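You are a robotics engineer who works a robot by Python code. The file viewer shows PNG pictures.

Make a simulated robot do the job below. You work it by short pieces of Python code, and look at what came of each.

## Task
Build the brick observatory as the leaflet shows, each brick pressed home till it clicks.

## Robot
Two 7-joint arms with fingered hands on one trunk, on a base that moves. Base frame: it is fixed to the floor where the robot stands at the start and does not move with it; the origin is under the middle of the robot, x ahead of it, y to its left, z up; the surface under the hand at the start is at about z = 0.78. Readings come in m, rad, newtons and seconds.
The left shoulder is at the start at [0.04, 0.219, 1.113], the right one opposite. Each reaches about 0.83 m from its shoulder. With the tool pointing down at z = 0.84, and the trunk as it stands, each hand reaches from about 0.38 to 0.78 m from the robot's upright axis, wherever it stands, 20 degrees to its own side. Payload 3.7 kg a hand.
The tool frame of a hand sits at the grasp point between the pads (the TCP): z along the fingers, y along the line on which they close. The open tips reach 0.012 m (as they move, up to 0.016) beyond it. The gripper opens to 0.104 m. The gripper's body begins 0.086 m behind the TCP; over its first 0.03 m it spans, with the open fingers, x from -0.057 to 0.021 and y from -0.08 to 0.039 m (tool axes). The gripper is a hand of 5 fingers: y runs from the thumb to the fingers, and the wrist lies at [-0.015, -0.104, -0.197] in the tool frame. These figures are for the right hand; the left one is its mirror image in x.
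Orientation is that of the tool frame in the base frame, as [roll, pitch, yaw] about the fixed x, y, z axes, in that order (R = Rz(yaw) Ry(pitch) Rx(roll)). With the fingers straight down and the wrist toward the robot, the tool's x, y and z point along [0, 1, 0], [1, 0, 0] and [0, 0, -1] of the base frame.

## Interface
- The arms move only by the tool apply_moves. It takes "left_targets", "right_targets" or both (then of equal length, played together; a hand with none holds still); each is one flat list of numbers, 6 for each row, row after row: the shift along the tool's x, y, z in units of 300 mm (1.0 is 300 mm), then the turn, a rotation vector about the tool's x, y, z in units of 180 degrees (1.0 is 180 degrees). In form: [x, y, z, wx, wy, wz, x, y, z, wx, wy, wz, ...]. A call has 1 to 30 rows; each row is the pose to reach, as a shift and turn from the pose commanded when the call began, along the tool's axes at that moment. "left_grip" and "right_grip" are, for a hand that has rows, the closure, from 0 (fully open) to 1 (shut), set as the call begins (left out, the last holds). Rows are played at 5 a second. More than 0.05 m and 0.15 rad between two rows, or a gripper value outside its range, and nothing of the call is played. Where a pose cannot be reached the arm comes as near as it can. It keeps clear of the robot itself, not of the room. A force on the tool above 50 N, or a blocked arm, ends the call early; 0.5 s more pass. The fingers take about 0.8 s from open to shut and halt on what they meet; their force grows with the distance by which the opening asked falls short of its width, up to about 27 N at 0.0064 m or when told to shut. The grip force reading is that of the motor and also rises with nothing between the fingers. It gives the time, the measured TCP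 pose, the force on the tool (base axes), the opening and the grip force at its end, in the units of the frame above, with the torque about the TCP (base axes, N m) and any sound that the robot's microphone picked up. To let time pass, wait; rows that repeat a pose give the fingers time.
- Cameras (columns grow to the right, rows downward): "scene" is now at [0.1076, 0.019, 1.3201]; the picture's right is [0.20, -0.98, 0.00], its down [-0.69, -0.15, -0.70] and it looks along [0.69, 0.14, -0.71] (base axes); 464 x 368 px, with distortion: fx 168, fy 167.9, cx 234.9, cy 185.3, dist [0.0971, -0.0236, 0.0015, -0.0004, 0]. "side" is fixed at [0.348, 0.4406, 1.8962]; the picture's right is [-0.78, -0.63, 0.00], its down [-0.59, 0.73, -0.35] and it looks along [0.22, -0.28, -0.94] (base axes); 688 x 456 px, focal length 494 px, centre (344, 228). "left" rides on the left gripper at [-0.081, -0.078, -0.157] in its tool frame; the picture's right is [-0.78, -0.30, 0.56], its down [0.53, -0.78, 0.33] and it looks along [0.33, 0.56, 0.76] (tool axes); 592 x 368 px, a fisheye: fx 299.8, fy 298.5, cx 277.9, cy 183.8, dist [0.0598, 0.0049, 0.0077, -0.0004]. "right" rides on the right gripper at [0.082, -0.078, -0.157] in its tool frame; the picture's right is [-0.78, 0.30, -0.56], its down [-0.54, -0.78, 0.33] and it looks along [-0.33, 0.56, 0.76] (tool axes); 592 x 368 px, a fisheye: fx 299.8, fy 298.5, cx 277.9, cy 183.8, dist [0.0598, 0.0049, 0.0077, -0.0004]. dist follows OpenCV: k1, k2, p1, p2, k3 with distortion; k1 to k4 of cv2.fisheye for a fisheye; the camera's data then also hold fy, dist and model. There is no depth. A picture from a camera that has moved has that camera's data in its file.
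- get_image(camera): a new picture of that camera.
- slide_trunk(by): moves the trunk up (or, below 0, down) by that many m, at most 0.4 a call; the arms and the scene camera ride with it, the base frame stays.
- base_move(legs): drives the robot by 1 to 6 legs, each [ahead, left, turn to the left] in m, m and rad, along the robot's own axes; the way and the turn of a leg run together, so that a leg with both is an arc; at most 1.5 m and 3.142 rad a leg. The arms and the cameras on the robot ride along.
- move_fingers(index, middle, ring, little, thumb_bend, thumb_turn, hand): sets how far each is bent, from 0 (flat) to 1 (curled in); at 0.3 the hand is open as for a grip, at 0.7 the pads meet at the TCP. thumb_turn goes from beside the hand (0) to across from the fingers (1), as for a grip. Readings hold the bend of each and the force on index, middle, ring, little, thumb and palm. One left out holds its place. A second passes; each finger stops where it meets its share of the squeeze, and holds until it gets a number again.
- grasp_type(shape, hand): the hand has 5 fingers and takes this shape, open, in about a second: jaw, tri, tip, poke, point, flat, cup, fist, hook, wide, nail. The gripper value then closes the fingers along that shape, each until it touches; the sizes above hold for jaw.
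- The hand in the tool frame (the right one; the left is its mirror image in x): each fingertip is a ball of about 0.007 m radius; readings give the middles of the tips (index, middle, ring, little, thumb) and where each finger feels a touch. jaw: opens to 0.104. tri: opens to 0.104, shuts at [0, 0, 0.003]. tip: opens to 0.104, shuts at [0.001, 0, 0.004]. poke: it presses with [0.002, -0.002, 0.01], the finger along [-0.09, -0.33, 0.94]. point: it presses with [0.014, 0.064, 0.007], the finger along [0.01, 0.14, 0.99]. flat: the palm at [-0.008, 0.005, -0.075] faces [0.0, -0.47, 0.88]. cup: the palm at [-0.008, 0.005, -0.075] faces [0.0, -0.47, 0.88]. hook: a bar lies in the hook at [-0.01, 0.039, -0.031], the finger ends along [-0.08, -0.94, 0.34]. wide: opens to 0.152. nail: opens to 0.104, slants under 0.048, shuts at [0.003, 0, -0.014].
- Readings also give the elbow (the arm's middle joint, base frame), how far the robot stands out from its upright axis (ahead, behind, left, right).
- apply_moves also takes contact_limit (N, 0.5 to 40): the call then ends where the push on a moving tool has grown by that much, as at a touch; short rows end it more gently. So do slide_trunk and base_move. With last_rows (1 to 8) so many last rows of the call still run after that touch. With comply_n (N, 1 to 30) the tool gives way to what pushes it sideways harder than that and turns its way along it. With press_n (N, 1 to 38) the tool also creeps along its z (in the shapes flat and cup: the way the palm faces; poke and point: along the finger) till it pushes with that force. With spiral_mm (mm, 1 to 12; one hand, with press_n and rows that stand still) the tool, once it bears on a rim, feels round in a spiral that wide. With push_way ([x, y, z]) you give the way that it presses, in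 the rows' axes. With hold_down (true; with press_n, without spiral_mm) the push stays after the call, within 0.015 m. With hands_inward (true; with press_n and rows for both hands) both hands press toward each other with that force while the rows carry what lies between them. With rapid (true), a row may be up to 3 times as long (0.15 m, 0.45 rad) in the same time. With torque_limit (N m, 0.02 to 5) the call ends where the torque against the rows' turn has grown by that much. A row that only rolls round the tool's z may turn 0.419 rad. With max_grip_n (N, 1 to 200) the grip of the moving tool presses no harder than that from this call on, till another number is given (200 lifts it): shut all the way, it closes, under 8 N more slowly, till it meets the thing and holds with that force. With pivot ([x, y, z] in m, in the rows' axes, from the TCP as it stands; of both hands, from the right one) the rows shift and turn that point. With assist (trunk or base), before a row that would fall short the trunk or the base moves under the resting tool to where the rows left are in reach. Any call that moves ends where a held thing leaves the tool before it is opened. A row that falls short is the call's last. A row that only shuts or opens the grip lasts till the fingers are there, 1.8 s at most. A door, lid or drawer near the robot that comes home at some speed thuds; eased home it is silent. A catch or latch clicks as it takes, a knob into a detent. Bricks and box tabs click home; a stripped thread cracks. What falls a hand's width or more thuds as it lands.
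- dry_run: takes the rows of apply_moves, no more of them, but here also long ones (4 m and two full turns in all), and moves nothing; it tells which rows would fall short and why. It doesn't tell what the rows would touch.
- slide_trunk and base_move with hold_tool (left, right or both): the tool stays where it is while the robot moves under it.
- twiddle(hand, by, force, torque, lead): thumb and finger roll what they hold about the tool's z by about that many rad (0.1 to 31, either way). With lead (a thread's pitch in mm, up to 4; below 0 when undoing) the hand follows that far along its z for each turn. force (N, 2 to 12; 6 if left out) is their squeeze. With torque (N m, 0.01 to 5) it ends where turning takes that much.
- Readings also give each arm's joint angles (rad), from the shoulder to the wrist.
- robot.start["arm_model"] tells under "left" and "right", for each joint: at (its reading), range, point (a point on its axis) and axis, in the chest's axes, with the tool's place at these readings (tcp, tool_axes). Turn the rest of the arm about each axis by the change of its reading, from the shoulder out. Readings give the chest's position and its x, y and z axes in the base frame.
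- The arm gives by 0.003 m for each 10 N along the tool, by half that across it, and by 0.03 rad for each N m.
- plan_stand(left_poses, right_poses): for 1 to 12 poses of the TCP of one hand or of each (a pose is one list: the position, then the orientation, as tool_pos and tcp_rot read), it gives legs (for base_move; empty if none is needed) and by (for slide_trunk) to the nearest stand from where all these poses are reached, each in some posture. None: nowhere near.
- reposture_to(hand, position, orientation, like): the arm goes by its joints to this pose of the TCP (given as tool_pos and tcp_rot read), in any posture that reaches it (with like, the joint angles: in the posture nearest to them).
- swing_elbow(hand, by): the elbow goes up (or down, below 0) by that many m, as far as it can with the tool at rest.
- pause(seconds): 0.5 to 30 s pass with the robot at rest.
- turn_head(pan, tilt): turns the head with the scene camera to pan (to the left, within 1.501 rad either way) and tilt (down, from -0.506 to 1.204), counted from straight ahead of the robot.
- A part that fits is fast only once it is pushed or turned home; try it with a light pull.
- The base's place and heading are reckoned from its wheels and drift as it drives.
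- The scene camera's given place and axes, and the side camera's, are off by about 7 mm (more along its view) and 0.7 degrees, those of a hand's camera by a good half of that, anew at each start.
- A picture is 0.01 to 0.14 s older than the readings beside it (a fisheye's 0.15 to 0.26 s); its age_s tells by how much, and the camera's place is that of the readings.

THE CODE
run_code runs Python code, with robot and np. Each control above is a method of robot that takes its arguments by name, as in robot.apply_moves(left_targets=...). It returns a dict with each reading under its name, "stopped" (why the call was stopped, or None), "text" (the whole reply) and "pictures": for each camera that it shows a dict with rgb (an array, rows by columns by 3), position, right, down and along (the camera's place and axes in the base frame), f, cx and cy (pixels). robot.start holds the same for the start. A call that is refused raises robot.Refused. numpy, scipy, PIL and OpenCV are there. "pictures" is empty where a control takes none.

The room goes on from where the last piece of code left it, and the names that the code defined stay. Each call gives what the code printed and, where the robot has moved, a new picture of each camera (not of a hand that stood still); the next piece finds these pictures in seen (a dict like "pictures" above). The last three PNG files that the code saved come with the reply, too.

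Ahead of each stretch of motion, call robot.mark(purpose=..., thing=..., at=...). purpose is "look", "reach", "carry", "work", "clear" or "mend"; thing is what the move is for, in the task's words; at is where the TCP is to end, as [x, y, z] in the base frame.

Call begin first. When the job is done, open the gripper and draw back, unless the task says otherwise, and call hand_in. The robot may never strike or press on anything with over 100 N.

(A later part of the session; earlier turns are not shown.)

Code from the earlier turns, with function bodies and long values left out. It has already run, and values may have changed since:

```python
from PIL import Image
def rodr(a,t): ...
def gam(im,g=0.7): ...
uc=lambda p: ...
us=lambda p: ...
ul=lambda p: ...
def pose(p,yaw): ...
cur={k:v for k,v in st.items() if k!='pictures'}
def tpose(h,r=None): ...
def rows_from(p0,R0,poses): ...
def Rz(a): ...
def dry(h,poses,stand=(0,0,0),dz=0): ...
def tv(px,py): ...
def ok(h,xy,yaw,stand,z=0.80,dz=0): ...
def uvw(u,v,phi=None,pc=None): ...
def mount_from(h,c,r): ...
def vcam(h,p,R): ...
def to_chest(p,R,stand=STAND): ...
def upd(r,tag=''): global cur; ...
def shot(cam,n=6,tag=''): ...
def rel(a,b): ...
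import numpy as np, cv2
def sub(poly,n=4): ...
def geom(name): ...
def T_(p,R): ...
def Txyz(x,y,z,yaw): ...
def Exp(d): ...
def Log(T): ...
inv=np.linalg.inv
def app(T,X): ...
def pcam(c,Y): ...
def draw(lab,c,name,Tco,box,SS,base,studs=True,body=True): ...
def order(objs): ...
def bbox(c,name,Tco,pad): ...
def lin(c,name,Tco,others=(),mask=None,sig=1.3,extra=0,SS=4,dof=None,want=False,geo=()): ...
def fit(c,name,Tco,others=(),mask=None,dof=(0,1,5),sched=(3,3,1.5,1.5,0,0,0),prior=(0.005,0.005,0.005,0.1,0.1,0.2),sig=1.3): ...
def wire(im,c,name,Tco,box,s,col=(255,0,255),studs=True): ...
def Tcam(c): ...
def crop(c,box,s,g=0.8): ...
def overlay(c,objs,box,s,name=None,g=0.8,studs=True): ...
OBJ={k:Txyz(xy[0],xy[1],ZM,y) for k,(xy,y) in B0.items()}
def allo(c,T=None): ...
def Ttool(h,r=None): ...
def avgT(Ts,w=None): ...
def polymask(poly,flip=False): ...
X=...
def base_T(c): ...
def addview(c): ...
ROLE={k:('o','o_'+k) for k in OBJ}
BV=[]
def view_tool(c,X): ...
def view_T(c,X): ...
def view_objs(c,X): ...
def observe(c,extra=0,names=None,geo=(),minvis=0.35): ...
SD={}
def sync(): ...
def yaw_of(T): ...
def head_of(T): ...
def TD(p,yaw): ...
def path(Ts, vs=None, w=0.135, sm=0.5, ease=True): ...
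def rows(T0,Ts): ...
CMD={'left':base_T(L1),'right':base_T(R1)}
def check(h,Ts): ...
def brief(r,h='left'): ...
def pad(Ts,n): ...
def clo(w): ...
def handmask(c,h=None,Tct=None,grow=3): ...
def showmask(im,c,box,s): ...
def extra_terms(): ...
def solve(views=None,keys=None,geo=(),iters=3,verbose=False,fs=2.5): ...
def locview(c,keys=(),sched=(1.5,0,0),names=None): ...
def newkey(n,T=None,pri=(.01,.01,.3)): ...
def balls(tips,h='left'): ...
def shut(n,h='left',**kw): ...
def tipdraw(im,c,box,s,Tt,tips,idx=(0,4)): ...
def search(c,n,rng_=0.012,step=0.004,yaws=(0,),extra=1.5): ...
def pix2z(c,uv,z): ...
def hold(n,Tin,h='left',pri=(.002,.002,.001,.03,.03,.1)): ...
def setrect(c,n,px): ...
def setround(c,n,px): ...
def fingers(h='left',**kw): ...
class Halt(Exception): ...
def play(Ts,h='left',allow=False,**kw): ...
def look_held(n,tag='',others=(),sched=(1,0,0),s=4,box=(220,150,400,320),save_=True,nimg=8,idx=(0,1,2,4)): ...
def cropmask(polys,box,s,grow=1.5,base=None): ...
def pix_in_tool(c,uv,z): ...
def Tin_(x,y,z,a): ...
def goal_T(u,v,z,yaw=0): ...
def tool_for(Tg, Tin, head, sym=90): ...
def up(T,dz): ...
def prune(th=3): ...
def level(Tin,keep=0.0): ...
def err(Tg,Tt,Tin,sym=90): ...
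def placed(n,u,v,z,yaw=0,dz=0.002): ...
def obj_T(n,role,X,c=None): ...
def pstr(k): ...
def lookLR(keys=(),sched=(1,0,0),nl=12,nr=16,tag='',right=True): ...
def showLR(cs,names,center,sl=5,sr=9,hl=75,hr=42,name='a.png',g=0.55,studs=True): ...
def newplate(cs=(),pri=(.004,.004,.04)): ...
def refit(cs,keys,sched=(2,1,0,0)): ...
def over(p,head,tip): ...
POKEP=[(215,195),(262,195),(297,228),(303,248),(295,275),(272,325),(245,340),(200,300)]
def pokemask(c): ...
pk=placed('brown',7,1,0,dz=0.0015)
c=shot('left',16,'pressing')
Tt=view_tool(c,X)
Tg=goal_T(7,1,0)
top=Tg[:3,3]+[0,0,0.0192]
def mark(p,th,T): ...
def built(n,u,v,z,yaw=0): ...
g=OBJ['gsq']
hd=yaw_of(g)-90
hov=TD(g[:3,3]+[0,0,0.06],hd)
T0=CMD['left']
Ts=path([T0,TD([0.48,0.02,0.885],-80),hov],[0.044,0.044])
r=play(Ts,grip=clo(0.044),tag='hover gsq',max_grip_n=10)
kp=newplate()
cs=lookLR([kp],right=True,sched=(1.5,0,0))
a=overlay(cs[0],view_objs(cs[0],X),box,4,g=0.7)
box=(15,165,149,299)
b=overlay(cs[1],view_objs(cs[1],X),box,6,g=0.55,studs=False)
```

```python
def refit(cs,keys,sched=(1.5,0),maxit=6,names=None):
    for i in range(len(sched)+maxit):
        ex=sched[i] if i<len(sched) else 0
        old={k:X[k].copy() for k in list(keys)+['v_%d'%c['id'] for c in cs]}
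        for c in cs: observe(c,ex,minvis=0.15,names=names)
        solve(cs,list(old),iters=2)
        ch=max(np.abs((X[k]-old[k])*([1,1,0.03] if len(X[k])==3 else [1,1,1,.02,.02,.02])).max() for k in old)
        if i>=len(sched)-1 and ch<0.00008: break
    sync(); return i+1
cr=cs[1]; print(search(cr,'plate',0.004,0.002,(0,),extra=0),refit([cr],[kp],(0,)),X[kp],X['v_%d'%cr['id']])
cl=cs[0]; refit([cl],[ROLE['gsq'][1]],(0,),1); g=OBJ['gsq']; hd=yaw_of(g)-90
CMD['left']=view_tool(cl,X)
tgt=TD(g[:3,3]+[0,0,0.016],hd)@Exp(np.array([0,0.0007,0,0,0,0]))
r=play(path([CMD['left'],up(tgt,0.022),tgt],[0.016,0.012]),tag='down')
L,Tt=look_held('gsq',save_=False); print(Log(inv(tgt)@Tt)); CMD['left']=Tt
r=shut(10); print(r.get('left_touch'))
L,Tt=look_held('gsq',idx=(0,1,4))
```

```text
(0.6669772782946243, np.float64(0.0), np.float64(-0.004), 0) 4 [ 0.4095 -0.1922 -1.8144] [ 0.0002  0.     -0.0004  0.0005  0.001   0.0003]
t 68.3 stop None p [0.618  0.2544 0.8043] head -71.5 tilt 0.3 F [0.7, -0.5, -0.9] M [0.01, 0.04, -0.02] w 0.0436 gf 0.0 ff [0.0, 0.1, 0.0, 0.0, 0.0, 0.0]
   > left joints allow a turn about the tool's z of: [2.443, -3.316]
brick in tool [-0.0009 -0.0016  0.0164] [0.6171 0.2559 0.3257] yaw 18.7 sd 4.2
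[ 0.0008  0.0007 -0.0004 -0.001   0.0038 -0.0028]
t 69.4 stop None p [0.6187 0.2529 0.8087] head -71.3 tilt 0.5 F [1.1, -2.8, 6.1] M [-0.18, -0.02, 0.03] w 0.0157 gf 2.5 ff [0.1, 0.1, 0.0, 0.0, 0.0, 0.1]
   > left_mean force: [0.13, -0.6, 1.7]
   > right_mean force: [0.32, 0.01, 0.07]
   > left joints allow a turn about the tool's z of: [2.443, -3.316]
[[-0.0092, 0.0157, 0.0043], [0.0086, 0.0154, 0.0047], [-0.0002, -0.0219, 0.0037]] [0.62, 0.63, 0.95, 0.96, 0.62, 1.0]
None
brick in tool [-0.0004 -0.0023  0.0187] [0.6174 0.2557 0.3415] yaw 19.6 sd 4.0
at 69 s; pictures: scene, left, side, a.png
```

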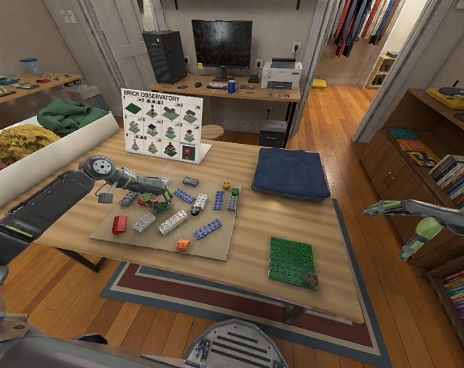

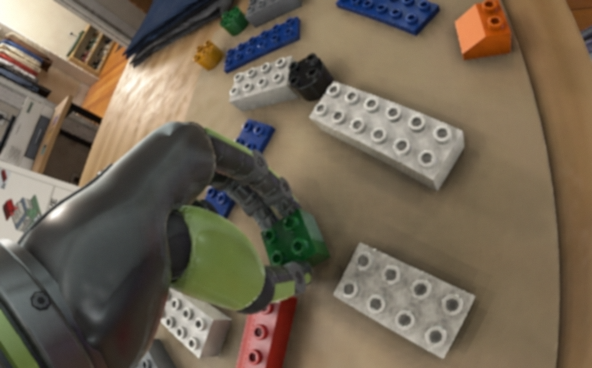

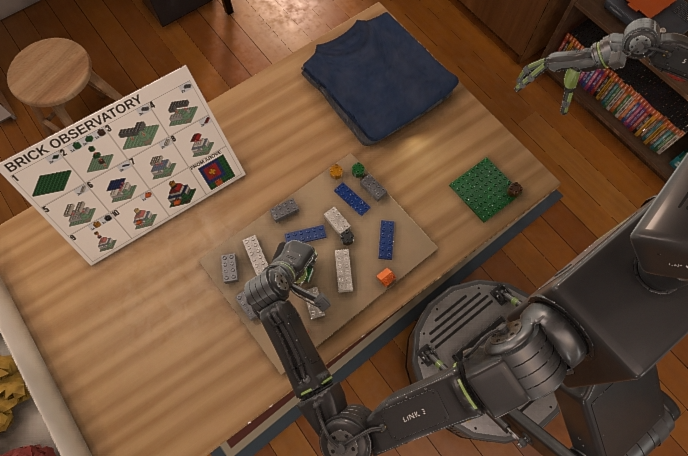

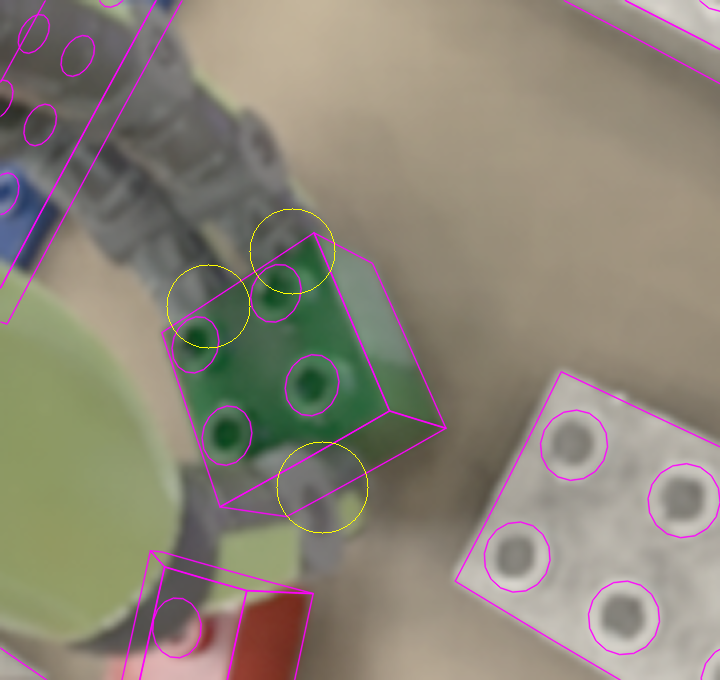

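```python
BV[:]=[c for c in BV if c is not L]
Tin=inv(Tt)@OBJ['gsq']
mark('carry','green square brick',goal_T(7,1,0.0192+0.016))
T0=CMD['left']
r=play([T0]+path([T0,up(T0,0.035)],[0.012]),tag='lift'); print(r.get('left_touch'),(np.array(r['left_fingertips'])[[0,1,4]]*1e3).round(1).tolist(),r['left_bend'])
hk=hold('gsq',Tin,pri=(.003,.003,.004,.1,.1,.1))
cs=lookLR([hk],right=False,sched=(2,1.5)); refit(cs,[hk],(1,0),names=['gsq']); Tin=Exp(X[hk])
def hstr(k): T=Exp(X[k]); return 'in hand %s yaw %.1f tilt %s sd %s'%((T[:3,3]*1e3).round(1),yaw_of(T),np.degrees(T[:2,2]).round(1),(SD[k][:3]*1e3).round(1))
print(hstr(hk))
c=cs[0]; box=(240,185,350,300); a=overlay(c,[o for o in view_objs(c,X) if o[0]=='gsq'],box,7,g=0.55); tipdraw(a,c,box,7,view_tool(c,X),cur['left_fingertips'],(0,1,4)); showmask(a,c,box,7); Image.fromarray(np.hstack([a,crop(c,box,7,0.55)])).save('a.png')
```

```text
t 71.1 stop None p [0.618  0.2531 0.84  ] head -71.3 tilt 0.4 F [0.4, 0.1, -0.4] M [-0.02, 0.0, 0.0] w 0.0152 gf 10.3 ff [5.3, 6.2, 0.0, 0.1, 11.7, 0.0]
   > left_touch: [[-0.009, 0.014, 0.0037], [0.0069, 0.0143, 0.0071], -, -, [-0.0005, -0.0187, 0.0043]]
   > left joints allow a turn about the tool's z of: [2.443, -2.094]
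[[-0.009, 0.014, 0.0037], [0.0069, 0.0143, 0.0071], None, None, [-0.0005, -0.0187, 0.0043]] [[-8.9, 14.9, 4.5], [8.6, 15.4, 4.7], [0.1, -20.8, 3.6]] [0.63, 0.63, 1.0, 1.0, 0.63, 1.0]
in hand [ 1.1 -1.9 20.5] yaw -0.4 tilt [1.6 3.3] sd [0.4 0.5 0.8]
at 71 s; pictures: scene, left, side, a.png
```

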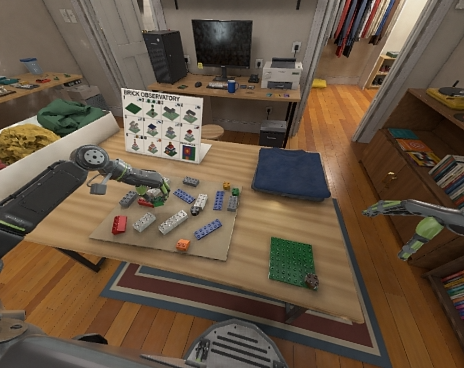

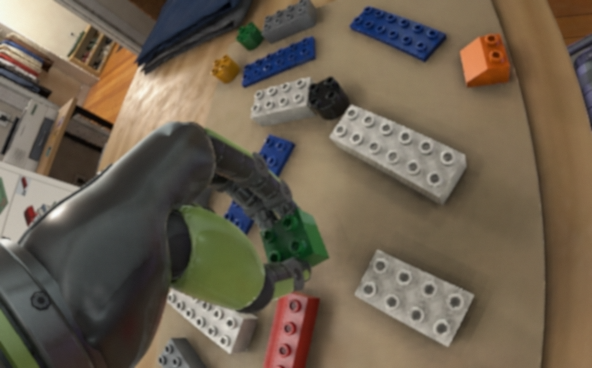

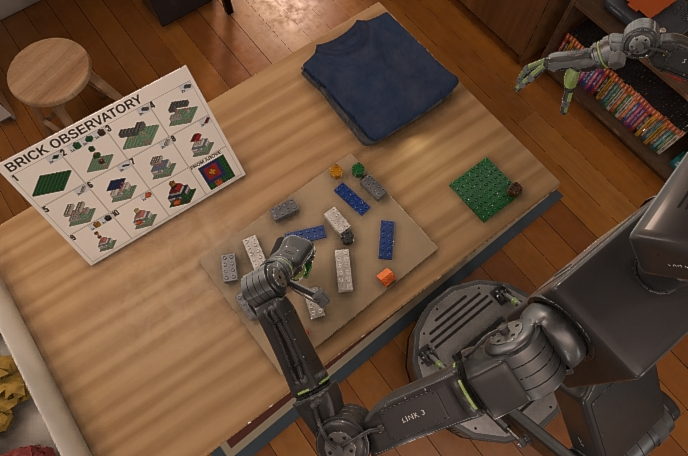

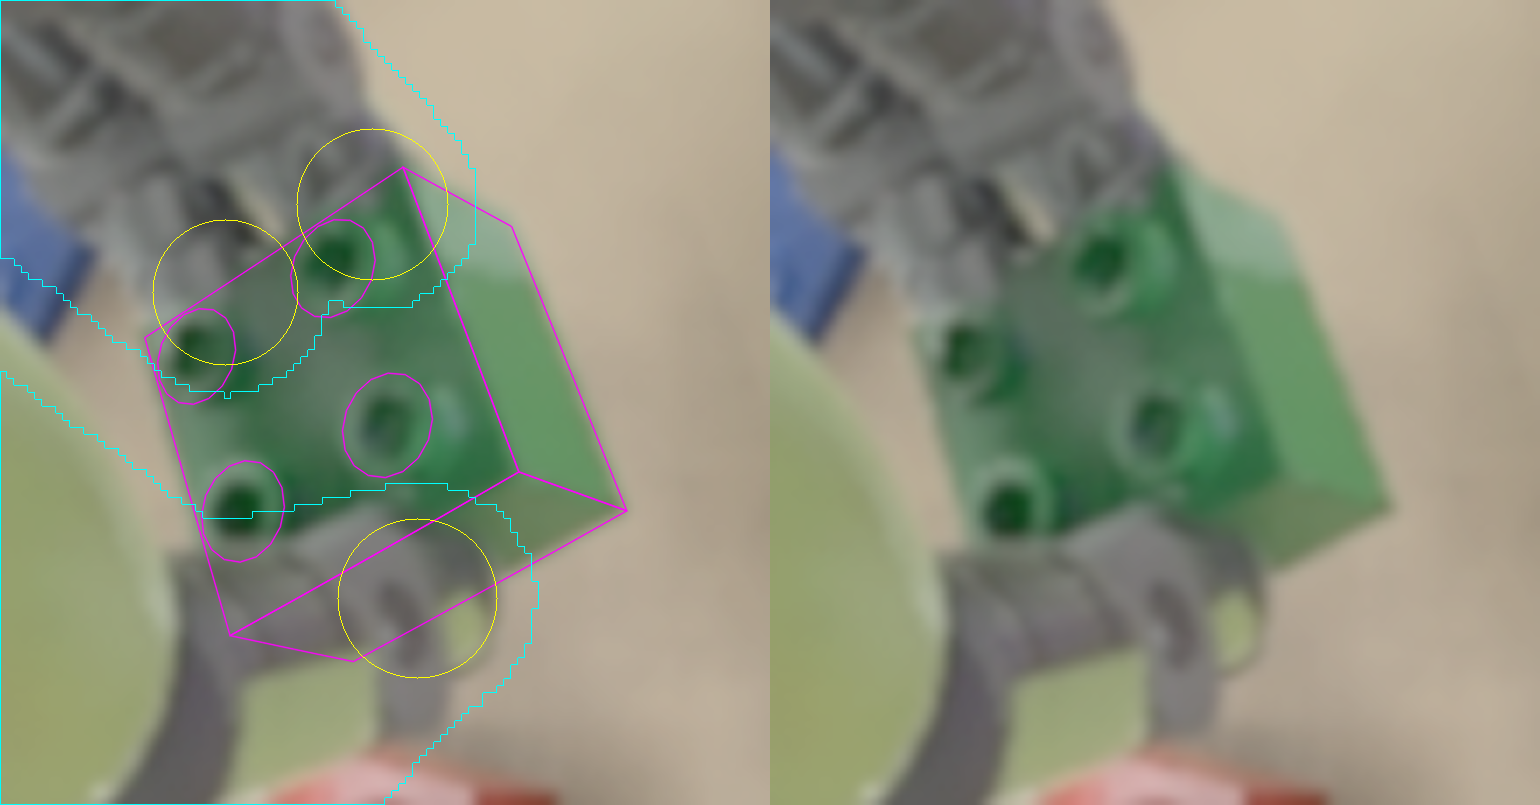

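```python
HV=[cs[0]]
Tg=goal_T(7,1,0.0192); CMD['left']=view_tool(cs[0],X); T0=CMD['left']
end=up(tool_for(Tg,level(Tin),-104),0.018); print(end[:3,3],head_of(end))
Ts=path([T0,TD(T0[:3,3]+[-0.03,-0.05,0.035],-75),TD([0.40,-0.15,0.88],-100),end],[0.04,0.044,0.03]); print(len(Ts))
r=play(Ts,tag='carry'); print(r.get('left_touch'))
kp=newplate(); cs=lookLR([kp,hk],right=False,nl=16); HV.append(cs[0]); refit(HV,[kp,hk],(0,),names=['gsq','brown','plate'])
Tin=Exp(X[hk]); Tt=view_tool(cs[0],X); Tg=goal_T(7,1,0.0192); print(hstr(hk),err(Tg,Tt,Tin),X[kp],X['v_%d'%cs[0]['id']])
c=cs[0]; box=(240,185,370,325); a=overlay(c,[o for o in view_objs(c,X) if o[0] in('gsq','brown')],box,6,g=0.55); Image.fromarray(np.hstack([a,overlay(c,[o for o in view_objs(c,X) if o[0]=='plate'],box,6,g=0.55)])).save('a.png')
```

```text
[ 0.3498 -0.2289  0.8447] -104.35656777601744
17
t 75.0 stop None p [ 0.3501 -0.2291  0.8428] head -104.5 tilt 0.2 F [0.0, -0.1, 0.3] M [0.01, 0.01, -0.02] w 0.015 gf 9.7 ff [5.2, 6.5, 0.0, 0.1, 11.7, 0.0]
   > left_touch: [[-0.0094, 0.0135, 0.0042], [0.0063, 0.0129, 0.0082], -, -, [-0.001, -0.018, 0.0036]]
   > left joints allow a turn about the tool's z of: [1.745, -1.222]
[[-0.0094, 0.0135, 0.0042], [0.0063, 0.0129, 0.0082], None, None, [-0.001, -0.018, 0.0036]]
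in hand [ 0.7 -2.5 19.9] yaw -1.3 tilt [1. 4.] sd [0.3 0.4 0.7] du 1.2 dv -0.5 dz 17.8 mm, yaw 0.5, tilt (4.0 1.1) [ 0.4095 -0.191  -1.8103] [ 0.      0.     -0.0001  0.      0.0006  0.    ]
at 75 s; pictures: scene, left, side, a.png
```

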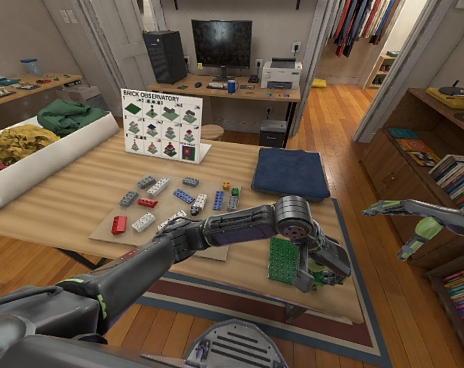

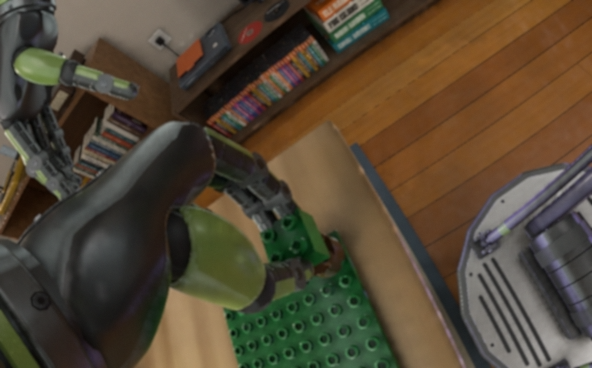

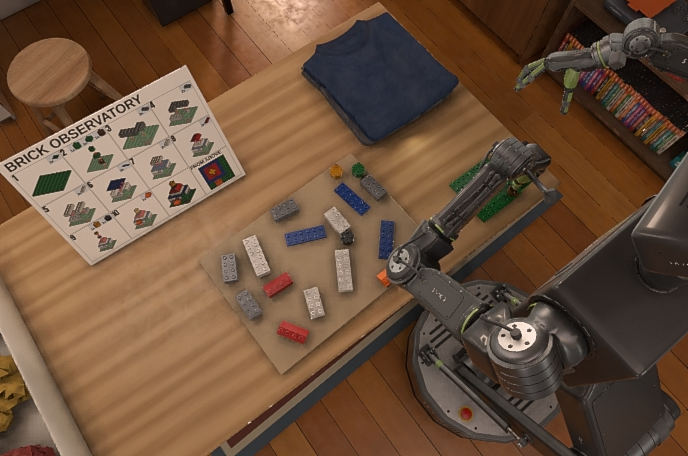

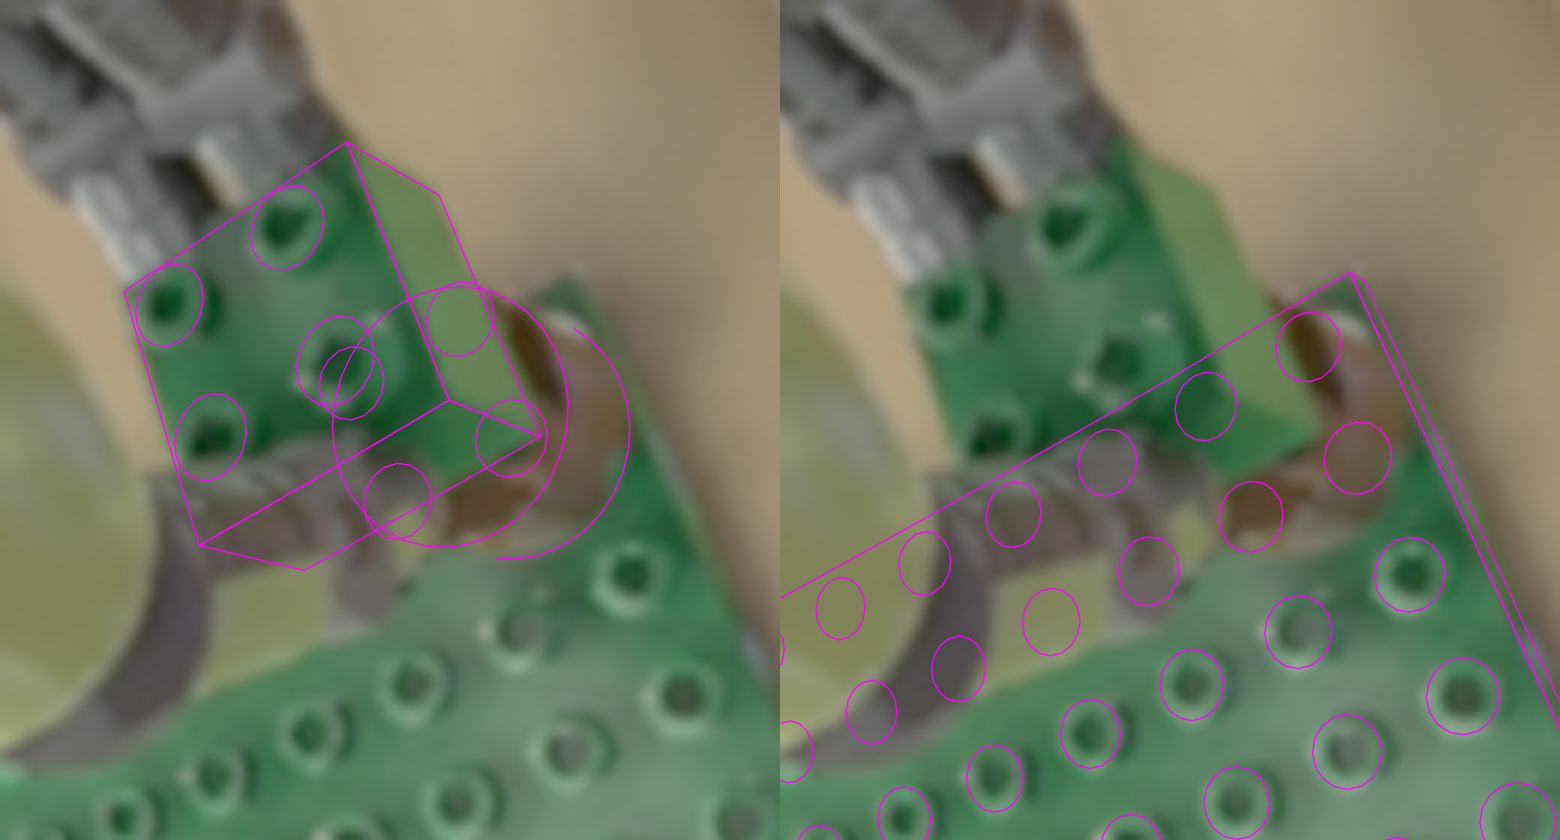

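```python
def lower(n,goal,head,hk,dz=0.007,keep=0.8,sym=90,near=None,v=0.01):
    Tg=goal_T(*goal); Tin=Exp(X[hk]); Tt=view_tool(HV[-1],X); CMD['left']=Tt
    tgt=up(tool_for(Tg,level(Tin,keep),head,sym),dz)
    r=play(path([Tt,tgt],[v]),tag='lower')
    cs=lookLR([hk],right=False,nl=16,sched=()); HV.append(cs[0]); refit(HV[-2:],[hk],(1,0),3,names=near)
    Tin=Exp(X[hk]); Tt=view_tool(cs[0],X); print(hstr(hk),'|',err(Tg,Tt,Tin,sym),X['v_%d'%cs[0]['id']]); return cs
def seat(n,goal,head,hk,keep=0.8,sym=90,limit=6,depth=-0.002,**kw):
    Tg=goal_T(*goal); Tin=Exp(X[hk]); Tt=view_tool(HV[-1],X); CMD['left']=Tt
    home=tool_for(Tg,level(Tin,keep),head,sym); z0=Tt[2,3]-home[2,3]
    zs=[max(min(z0,0.0065),0.0055)]+list(np.arange(0.004,depth-1e-4,-0.002))
    r=play([up(home,z) for z in zs],allow=True,contact_limit=limit,tag='seat',**kw); print(r.get('left_touch')); return r
def check_seat(n,goal,hk,near,sym=90,box=(240,185,370,325),s=6,plate=True):
    hk2=hold(n,Exp(X[hk]),pri=(.0015,.0015,.003,.06,.06,.05)); ks=[hk2]+([newplate(pri=(.002,.002,.02))] if plate else [])
    cs=lookLR(ks,right=False,nl=16,sched=()); refit(cs,ks,(1.5,0),names=near); HV.append(cs[0])
    print(hstr(hk2),'|',err(goal_T(*goal),view_tool(cs[0],X),Exp(X[hk2]),sym),X[ROLE['plate'][1]])
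    c=cs[0]; a=overlay(c,[o for o in view_objs(c,X) if o[0]==n],box,s,g=0.55); b=overlay(c,[o for o in view_objs(c,X) if o[0]!=n and o[0] in near],box,s,g=0.55,studs=False)
    Image.fromarray(np.hstack([a,b])).save('a.png'); return hk2
near=['gsq','brown','plate']; goal=(7,1,0.0192)
cs=lower('gsq',goal,-104,hk,near=near)
mark('work','green square brick',goal_T(7,1,0.0192+0.02))
r=seat('gsq',goal,-104,hk)
hk=check_seat('gsq',goal,hk,near)
```

```text
t 76.0 stop None p [ 0.3507 -0.2271  0.8334] head -105.0 tilt 3.0 F [0.4, 0.0, -0.8] M [0.02, -0.01, 0.04] w 0.015 gf 10.0 ff [4.7, 7.2, 0.0, 0.0, 12.1, 0.0]
   > left_touch: [[-0.0088, 0.0141, 0.0042], [0.0072, 0.0141, 0.0076], -, -, [-0.0002, -0.0174, 0.004]]
   > left joints allow a turn about the tool's z of: [1.92, -1.222]
in hand [ 0.1 -2.8 18.2] yaw -1.3 tilt [1.1 3. ] sd [0.4 0.5 0.8] | du 0.2 dv -0.6 dz 8.9 mm, yaw 0.0, tilt (0.0 0.3) [-0.0002  0.0002 -0.0008  0.0002  0.0013 -0.0004]
t 77.6 stop stopped in row 5 (left hand): the force on the tool changed by as much as was asked; the commanded pose now lies on the row's line, as far along as the tool got p [ 0.3516 -0.227   0.8276] head -105.0 tilt 2.6 F [-0.1, -0.1, 1.1] M [-0.01, 0.0, -0.01] w 0.0158 gf 10.1 ff [4.9, 7.6, 0.1, 0.0, 12.2, 0.0]
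   > left_touch: [[-0.0088, 0.0124, 0.0039], [0.0058, 0.0126, 0.009], -, -, [-0.0003, -0.0178, 0.004]]
   > left joints allow a turn about the tool's z of: [1.92, -1.222]
   > stopped in row 5 (left hand): the force on the tool changed by as much as was asked; the commanded pose now lies on the row's line, as far along as the tool got
[[-0.0088, 0.0124, 0.0039], [0.0058, 0.0126, 0.009], None, None, [-0.0003, -0.0178, 0.004]]
in hand [ 0.2 -3.2 18. ] yaw -0.6 tilt [2.1 2.9] sd [0.4 0.5 0.7] | du -0.5 dv 0.7 dz 3.3 mm, yaw -0.7, tilt (0.5 1.1) [ 0.4096 -0.1898 -1.8109]
at 78 s; pictures: scene, left, side, a.png
```

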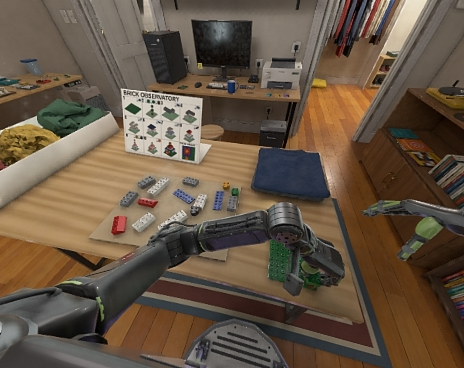

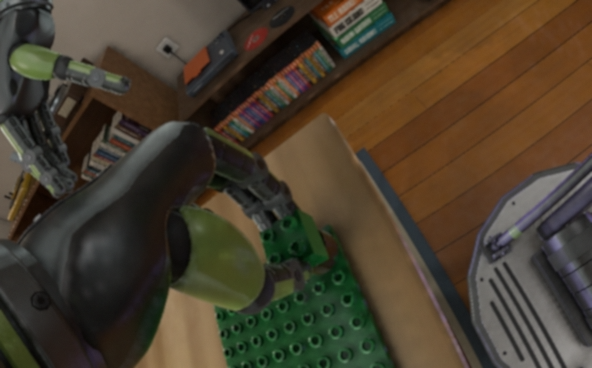

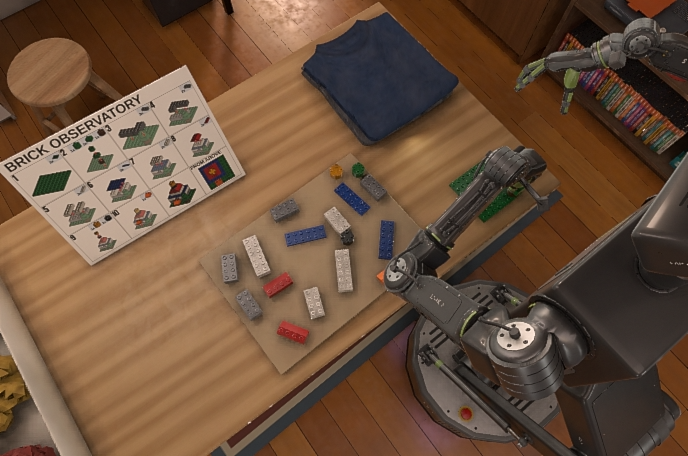

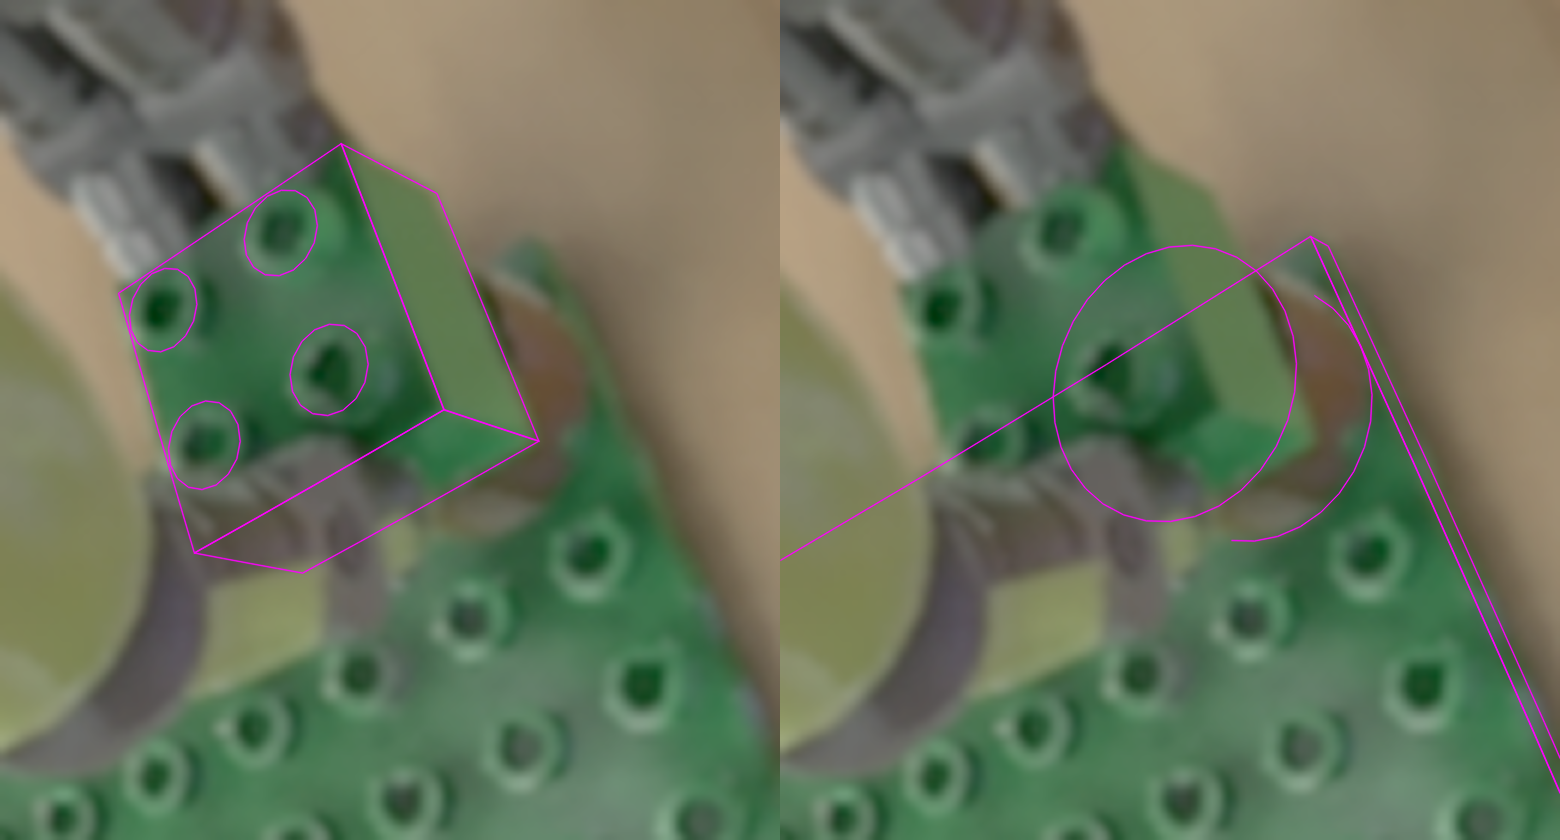

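```python
def press(n,nrows=8,h='left',**kw):
    R=Ttool(h)[:3,:3]; way=[float(x) for x in R.T@[0,0,-1]]
    r=upd(robot.apply_moves(**{h+'_targets':[0]*6*nrows},press_n=n,push_way=way,**kw),'press'); CMD[h]=Ttool(h); brief(r,h); return r
r=press(26,7)
hk=check_seat('gsq',goal,hk,near)
```

```text
t 79.5 stop None p [ 0.351  -0.2281  0.805 ] head -105.1 tilt 2.6 F [-1.1, 0.4, 7.3] M [0.11, -0.06, 0.04] w 0.0157 gf 9.8 ff [5.8, 6.3, 0.0, 0.0, 12.6, 0.1]
   > left_mean force: [0.44, 0.8, 11.2]
   > left_touch: [[-0.0086, 0.014, 0.0005], [0.0071, 0.0118, 0.006], -, -, [0.0003, -0.0179, 0.0047]]
   > right_mean force: [0.03, -0.21, 0.03]
   > left joints allow a turn about the tool's z of: [1.745, -1.222]
   > heard: click
in hand [ 1.3 -4.4 19.3] yaw 0.6 tilt [2.2 2.1] sd [0.8 1.  1.5] | du -0.8 dv 1.1 dz -22.3 mm, yaw -1.5, tilt (-0.1 1.1) [ 0.4098 -0.1906 -1.8189]
at 80 s; pictures: scene, left, side, a.png
```

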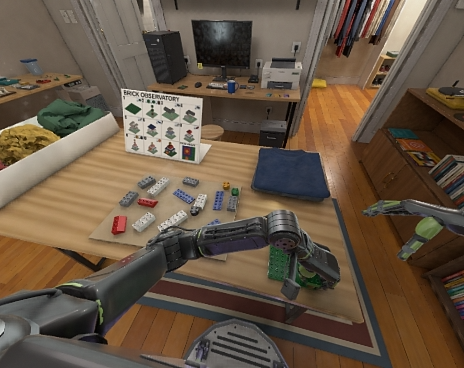

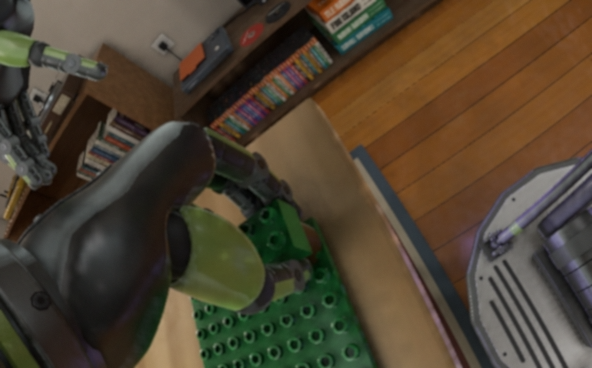

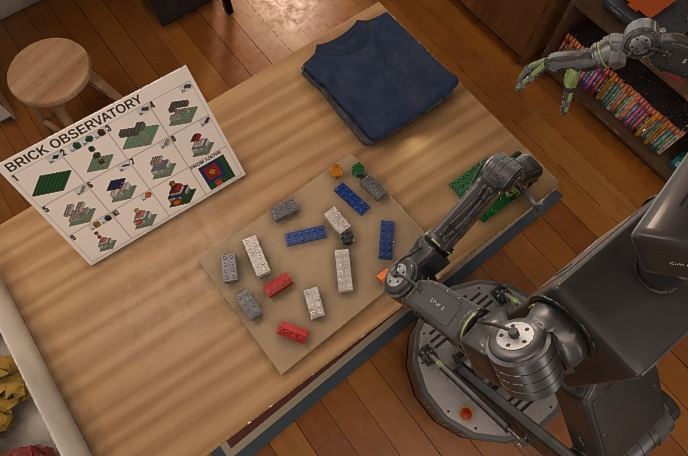

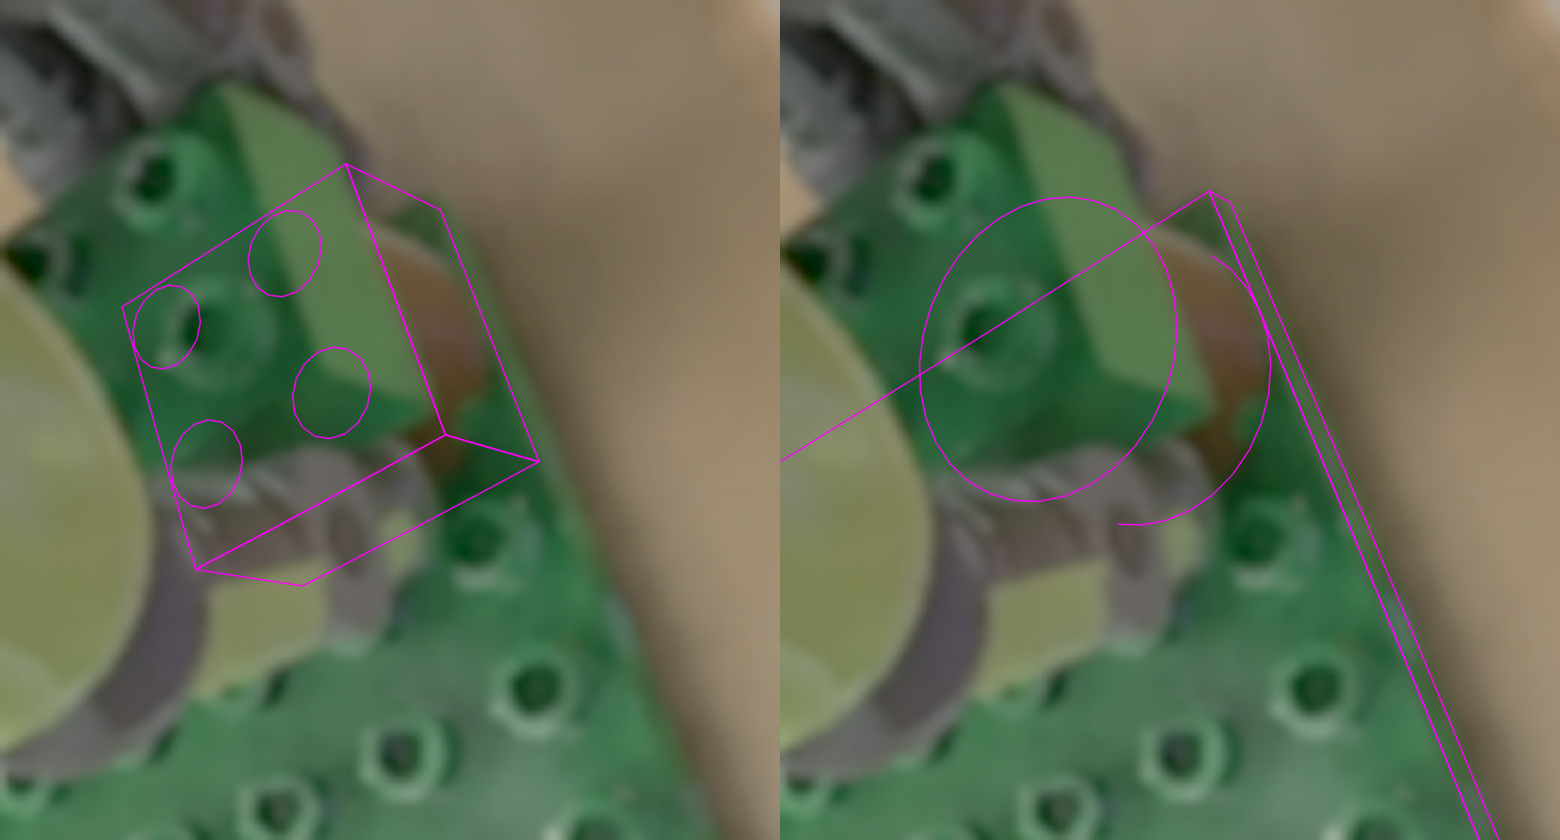

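```python
BV[:]=[c for c in BV if c is not HV[-1]]
built('gsq',7,1,0.0192)
def opento(w,h='left'):
    r=upd(robot.apply_moves(**{h+'_targets':[0]*6,h+'_grip':clo(w)}),'open'); CMD[h]=Ttool(h); brief(r,h); return r
mark('clear','green square brick',up(Ttool('left'),0.06))
r=opento(0.040); print((np.array(r['left_fingertips'])[[0,1,4]]*1e3).round(1).tolist())
for n in ('ground','greyR','yellow','blue2'): print(n,OBJ[n][:3,3],yaw_of(OBJ[n]))
print((inv(OBJ['greyR'])@OBJ['ground'])[:3,3])
```

```text
t 81.7 stop None p [ 0.3513 -0.2278  0.8054] head -105.1 tilt 2.2 F [0.1, -1.0, -0.5] M [-0.01, -0.01, -0.02] w 0.0406 gf 0.2 ff [0.0, 0.0, 0.1, 0.0, 0.1, 0.1]
   > left_mean force: [0.05, 0.06, 0.02]
   > right_mean force: [0.01, 0.08, 0.09]
   > left joints allow a turn about the tool's z of: [1.745, -1.222]
[[-9.1, 27.9, 4.4], [9.0, 28.0, 3.7], [0.0, -28.3, 3.2]]
ground [ 0.6837 -0.0295  0.7888] -9.873215282288454
greyR [ 0.6245 -0.0154  0.7888] -8.644104565731844
yellow [0.7232 0.0081 0.7888] -8.71528851981923
blue2 [0.6486 0.0388 0.7888] -6.224327682254452
[ 0.0606 -0.005   0.    ]
at 82 s; pictures: scene, left, side
```

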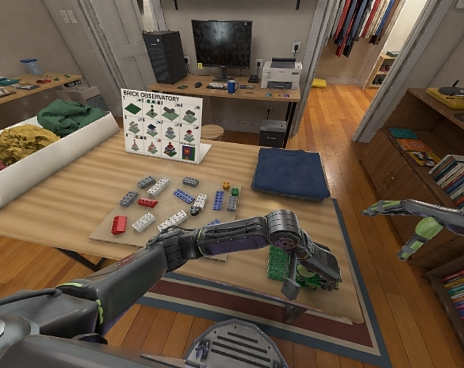

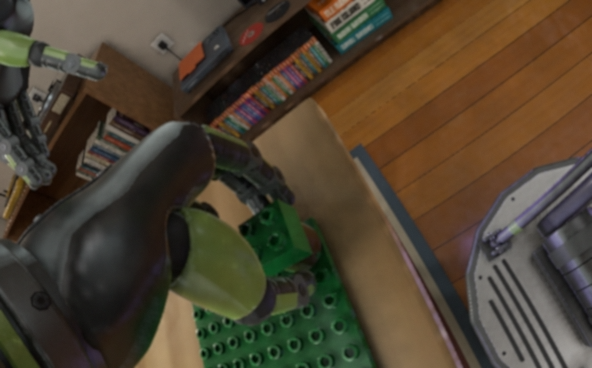

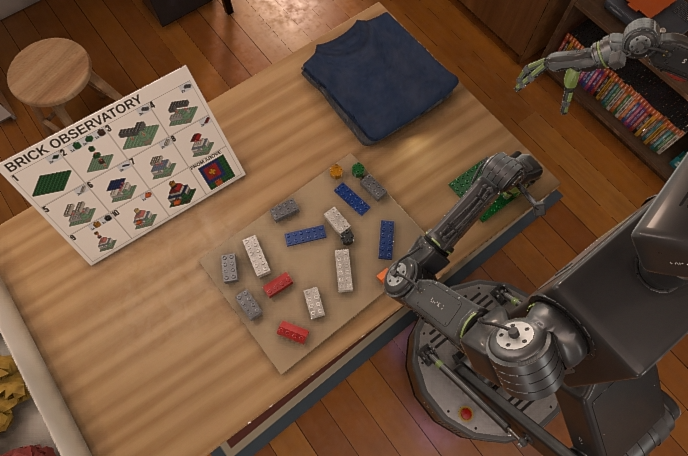

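```python
T0=CMD['left']
r=play(path([T0,up(T0,0.05),TD(T0[:3,3]+[0.012,0.008,0.066],-103)],[0.018,0.02]),tag='rise',max_grip_n=30)
g=OBJ['ground']; hd=yaw_of(g)-90
CAGE_OFF=np.array([-0.009,0.002,0,0,0,0])
hov=TD(g[:3,3]+[0,0,0.052],hd)@Exp(CAGE_OFF); mark('reach','green round brick',up(hov,-0.038))
r=fingers(index=0.585,middle=0.56,ring=0.665,thumb_bend=0.535)
T0=CMD['left']
r=play(path([T0,TD([0.56,-0.10,0.875],-101),hov],[0.03,0.026]),tag='hover'); print((np.array(r['left_fingertips'])*1e3).round(1).tolist(),r['left_bend'])
kp=newplate(); cs=lookLR([],right=True,sched=(1,)); cl,cr=cs
search(cr,'plate',0.002,0.002,(0,),extra=0); refit([cr],[kp],(0,)); refit([cl],[ROLE['ground'][1]],(0,),2); print(X[kp],X[ROLE['ground'][1]])
box=(230,150,430,350); a=overlay(cl,view_objs(cl,X),box,4,g=0.7); box=(15,175,149,309); b=overlay(cr,view_objs(cr,X),box,6,g=0.55,studs=False)
Image.fromarray(np.hstack([a,b[:800]])).save('a.png')
```

```text
t 83.3 stop None p [ 0.3626 -0.2182  0.8663] head -102.8 tilt 0.6 F [-0.1, 0.9, 0.2] M [0.01, 0.01, 0.03] w 0.0406 gf 0.1 ff [0.1, 0.1, 0.0, 0.0, 0.0, 0.0]
   > left joints allow a turn about the tool's z of: [2.094, -1.222]
t 84.6 stop None p [ 0.3624 -0.2184  0.8659] head -102.8 tilt 0.5 F [-0.1, -0.1, -0.8] M [-0.04, 0.02, 0.01] w 0.0386 gf 0.0 ff [0.1, 0.0, 0.0, 0.1, 0.0, 0.0]
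   > left_mean force: [-0.13, -0.16, 0.08]
   > right_mean force: [-0.09, 0.11, 0.17]
[[-6.1, 23.0, 4.2], [11.3, 24.9, 4.0], [25.7, -3.0, -30.9], [36.1, -8.1, -62.2], [0.2, -30.5, 2.5]] [0.58, 0.56, 0.82, 0.96, 0.53, 1.0]
t 88.0 stop None p [ 0.6753 -0.0311  0.8413] head -99.9 tilt 0.3 F [0.3, -0.4, -0.2] M [-0.02, 0.02, -0.01] w 0.0386 gf 0.1 ff [0.0, 0.1, 0.0, 0.0, 0.0, 0.1]
   > left joints allow a turn about the tool's z of: [0.698, -2.443]
[[-6.1, 23.0, 4.2], [11.3, 24.9, 4.0], [26.3, 13.0, -0.2], [36.1, -8.1, -62.2], [0.2, -30.5, 2.5]] [0.58, 0.56, 0.66, 0.96, 0.53, 1.0]
[ 0.4104 -0.1915 -1.8226] [ 0.6838 -0.0298 -0.1621]
at 88 s; pictures: scene, left, side, a.png
```

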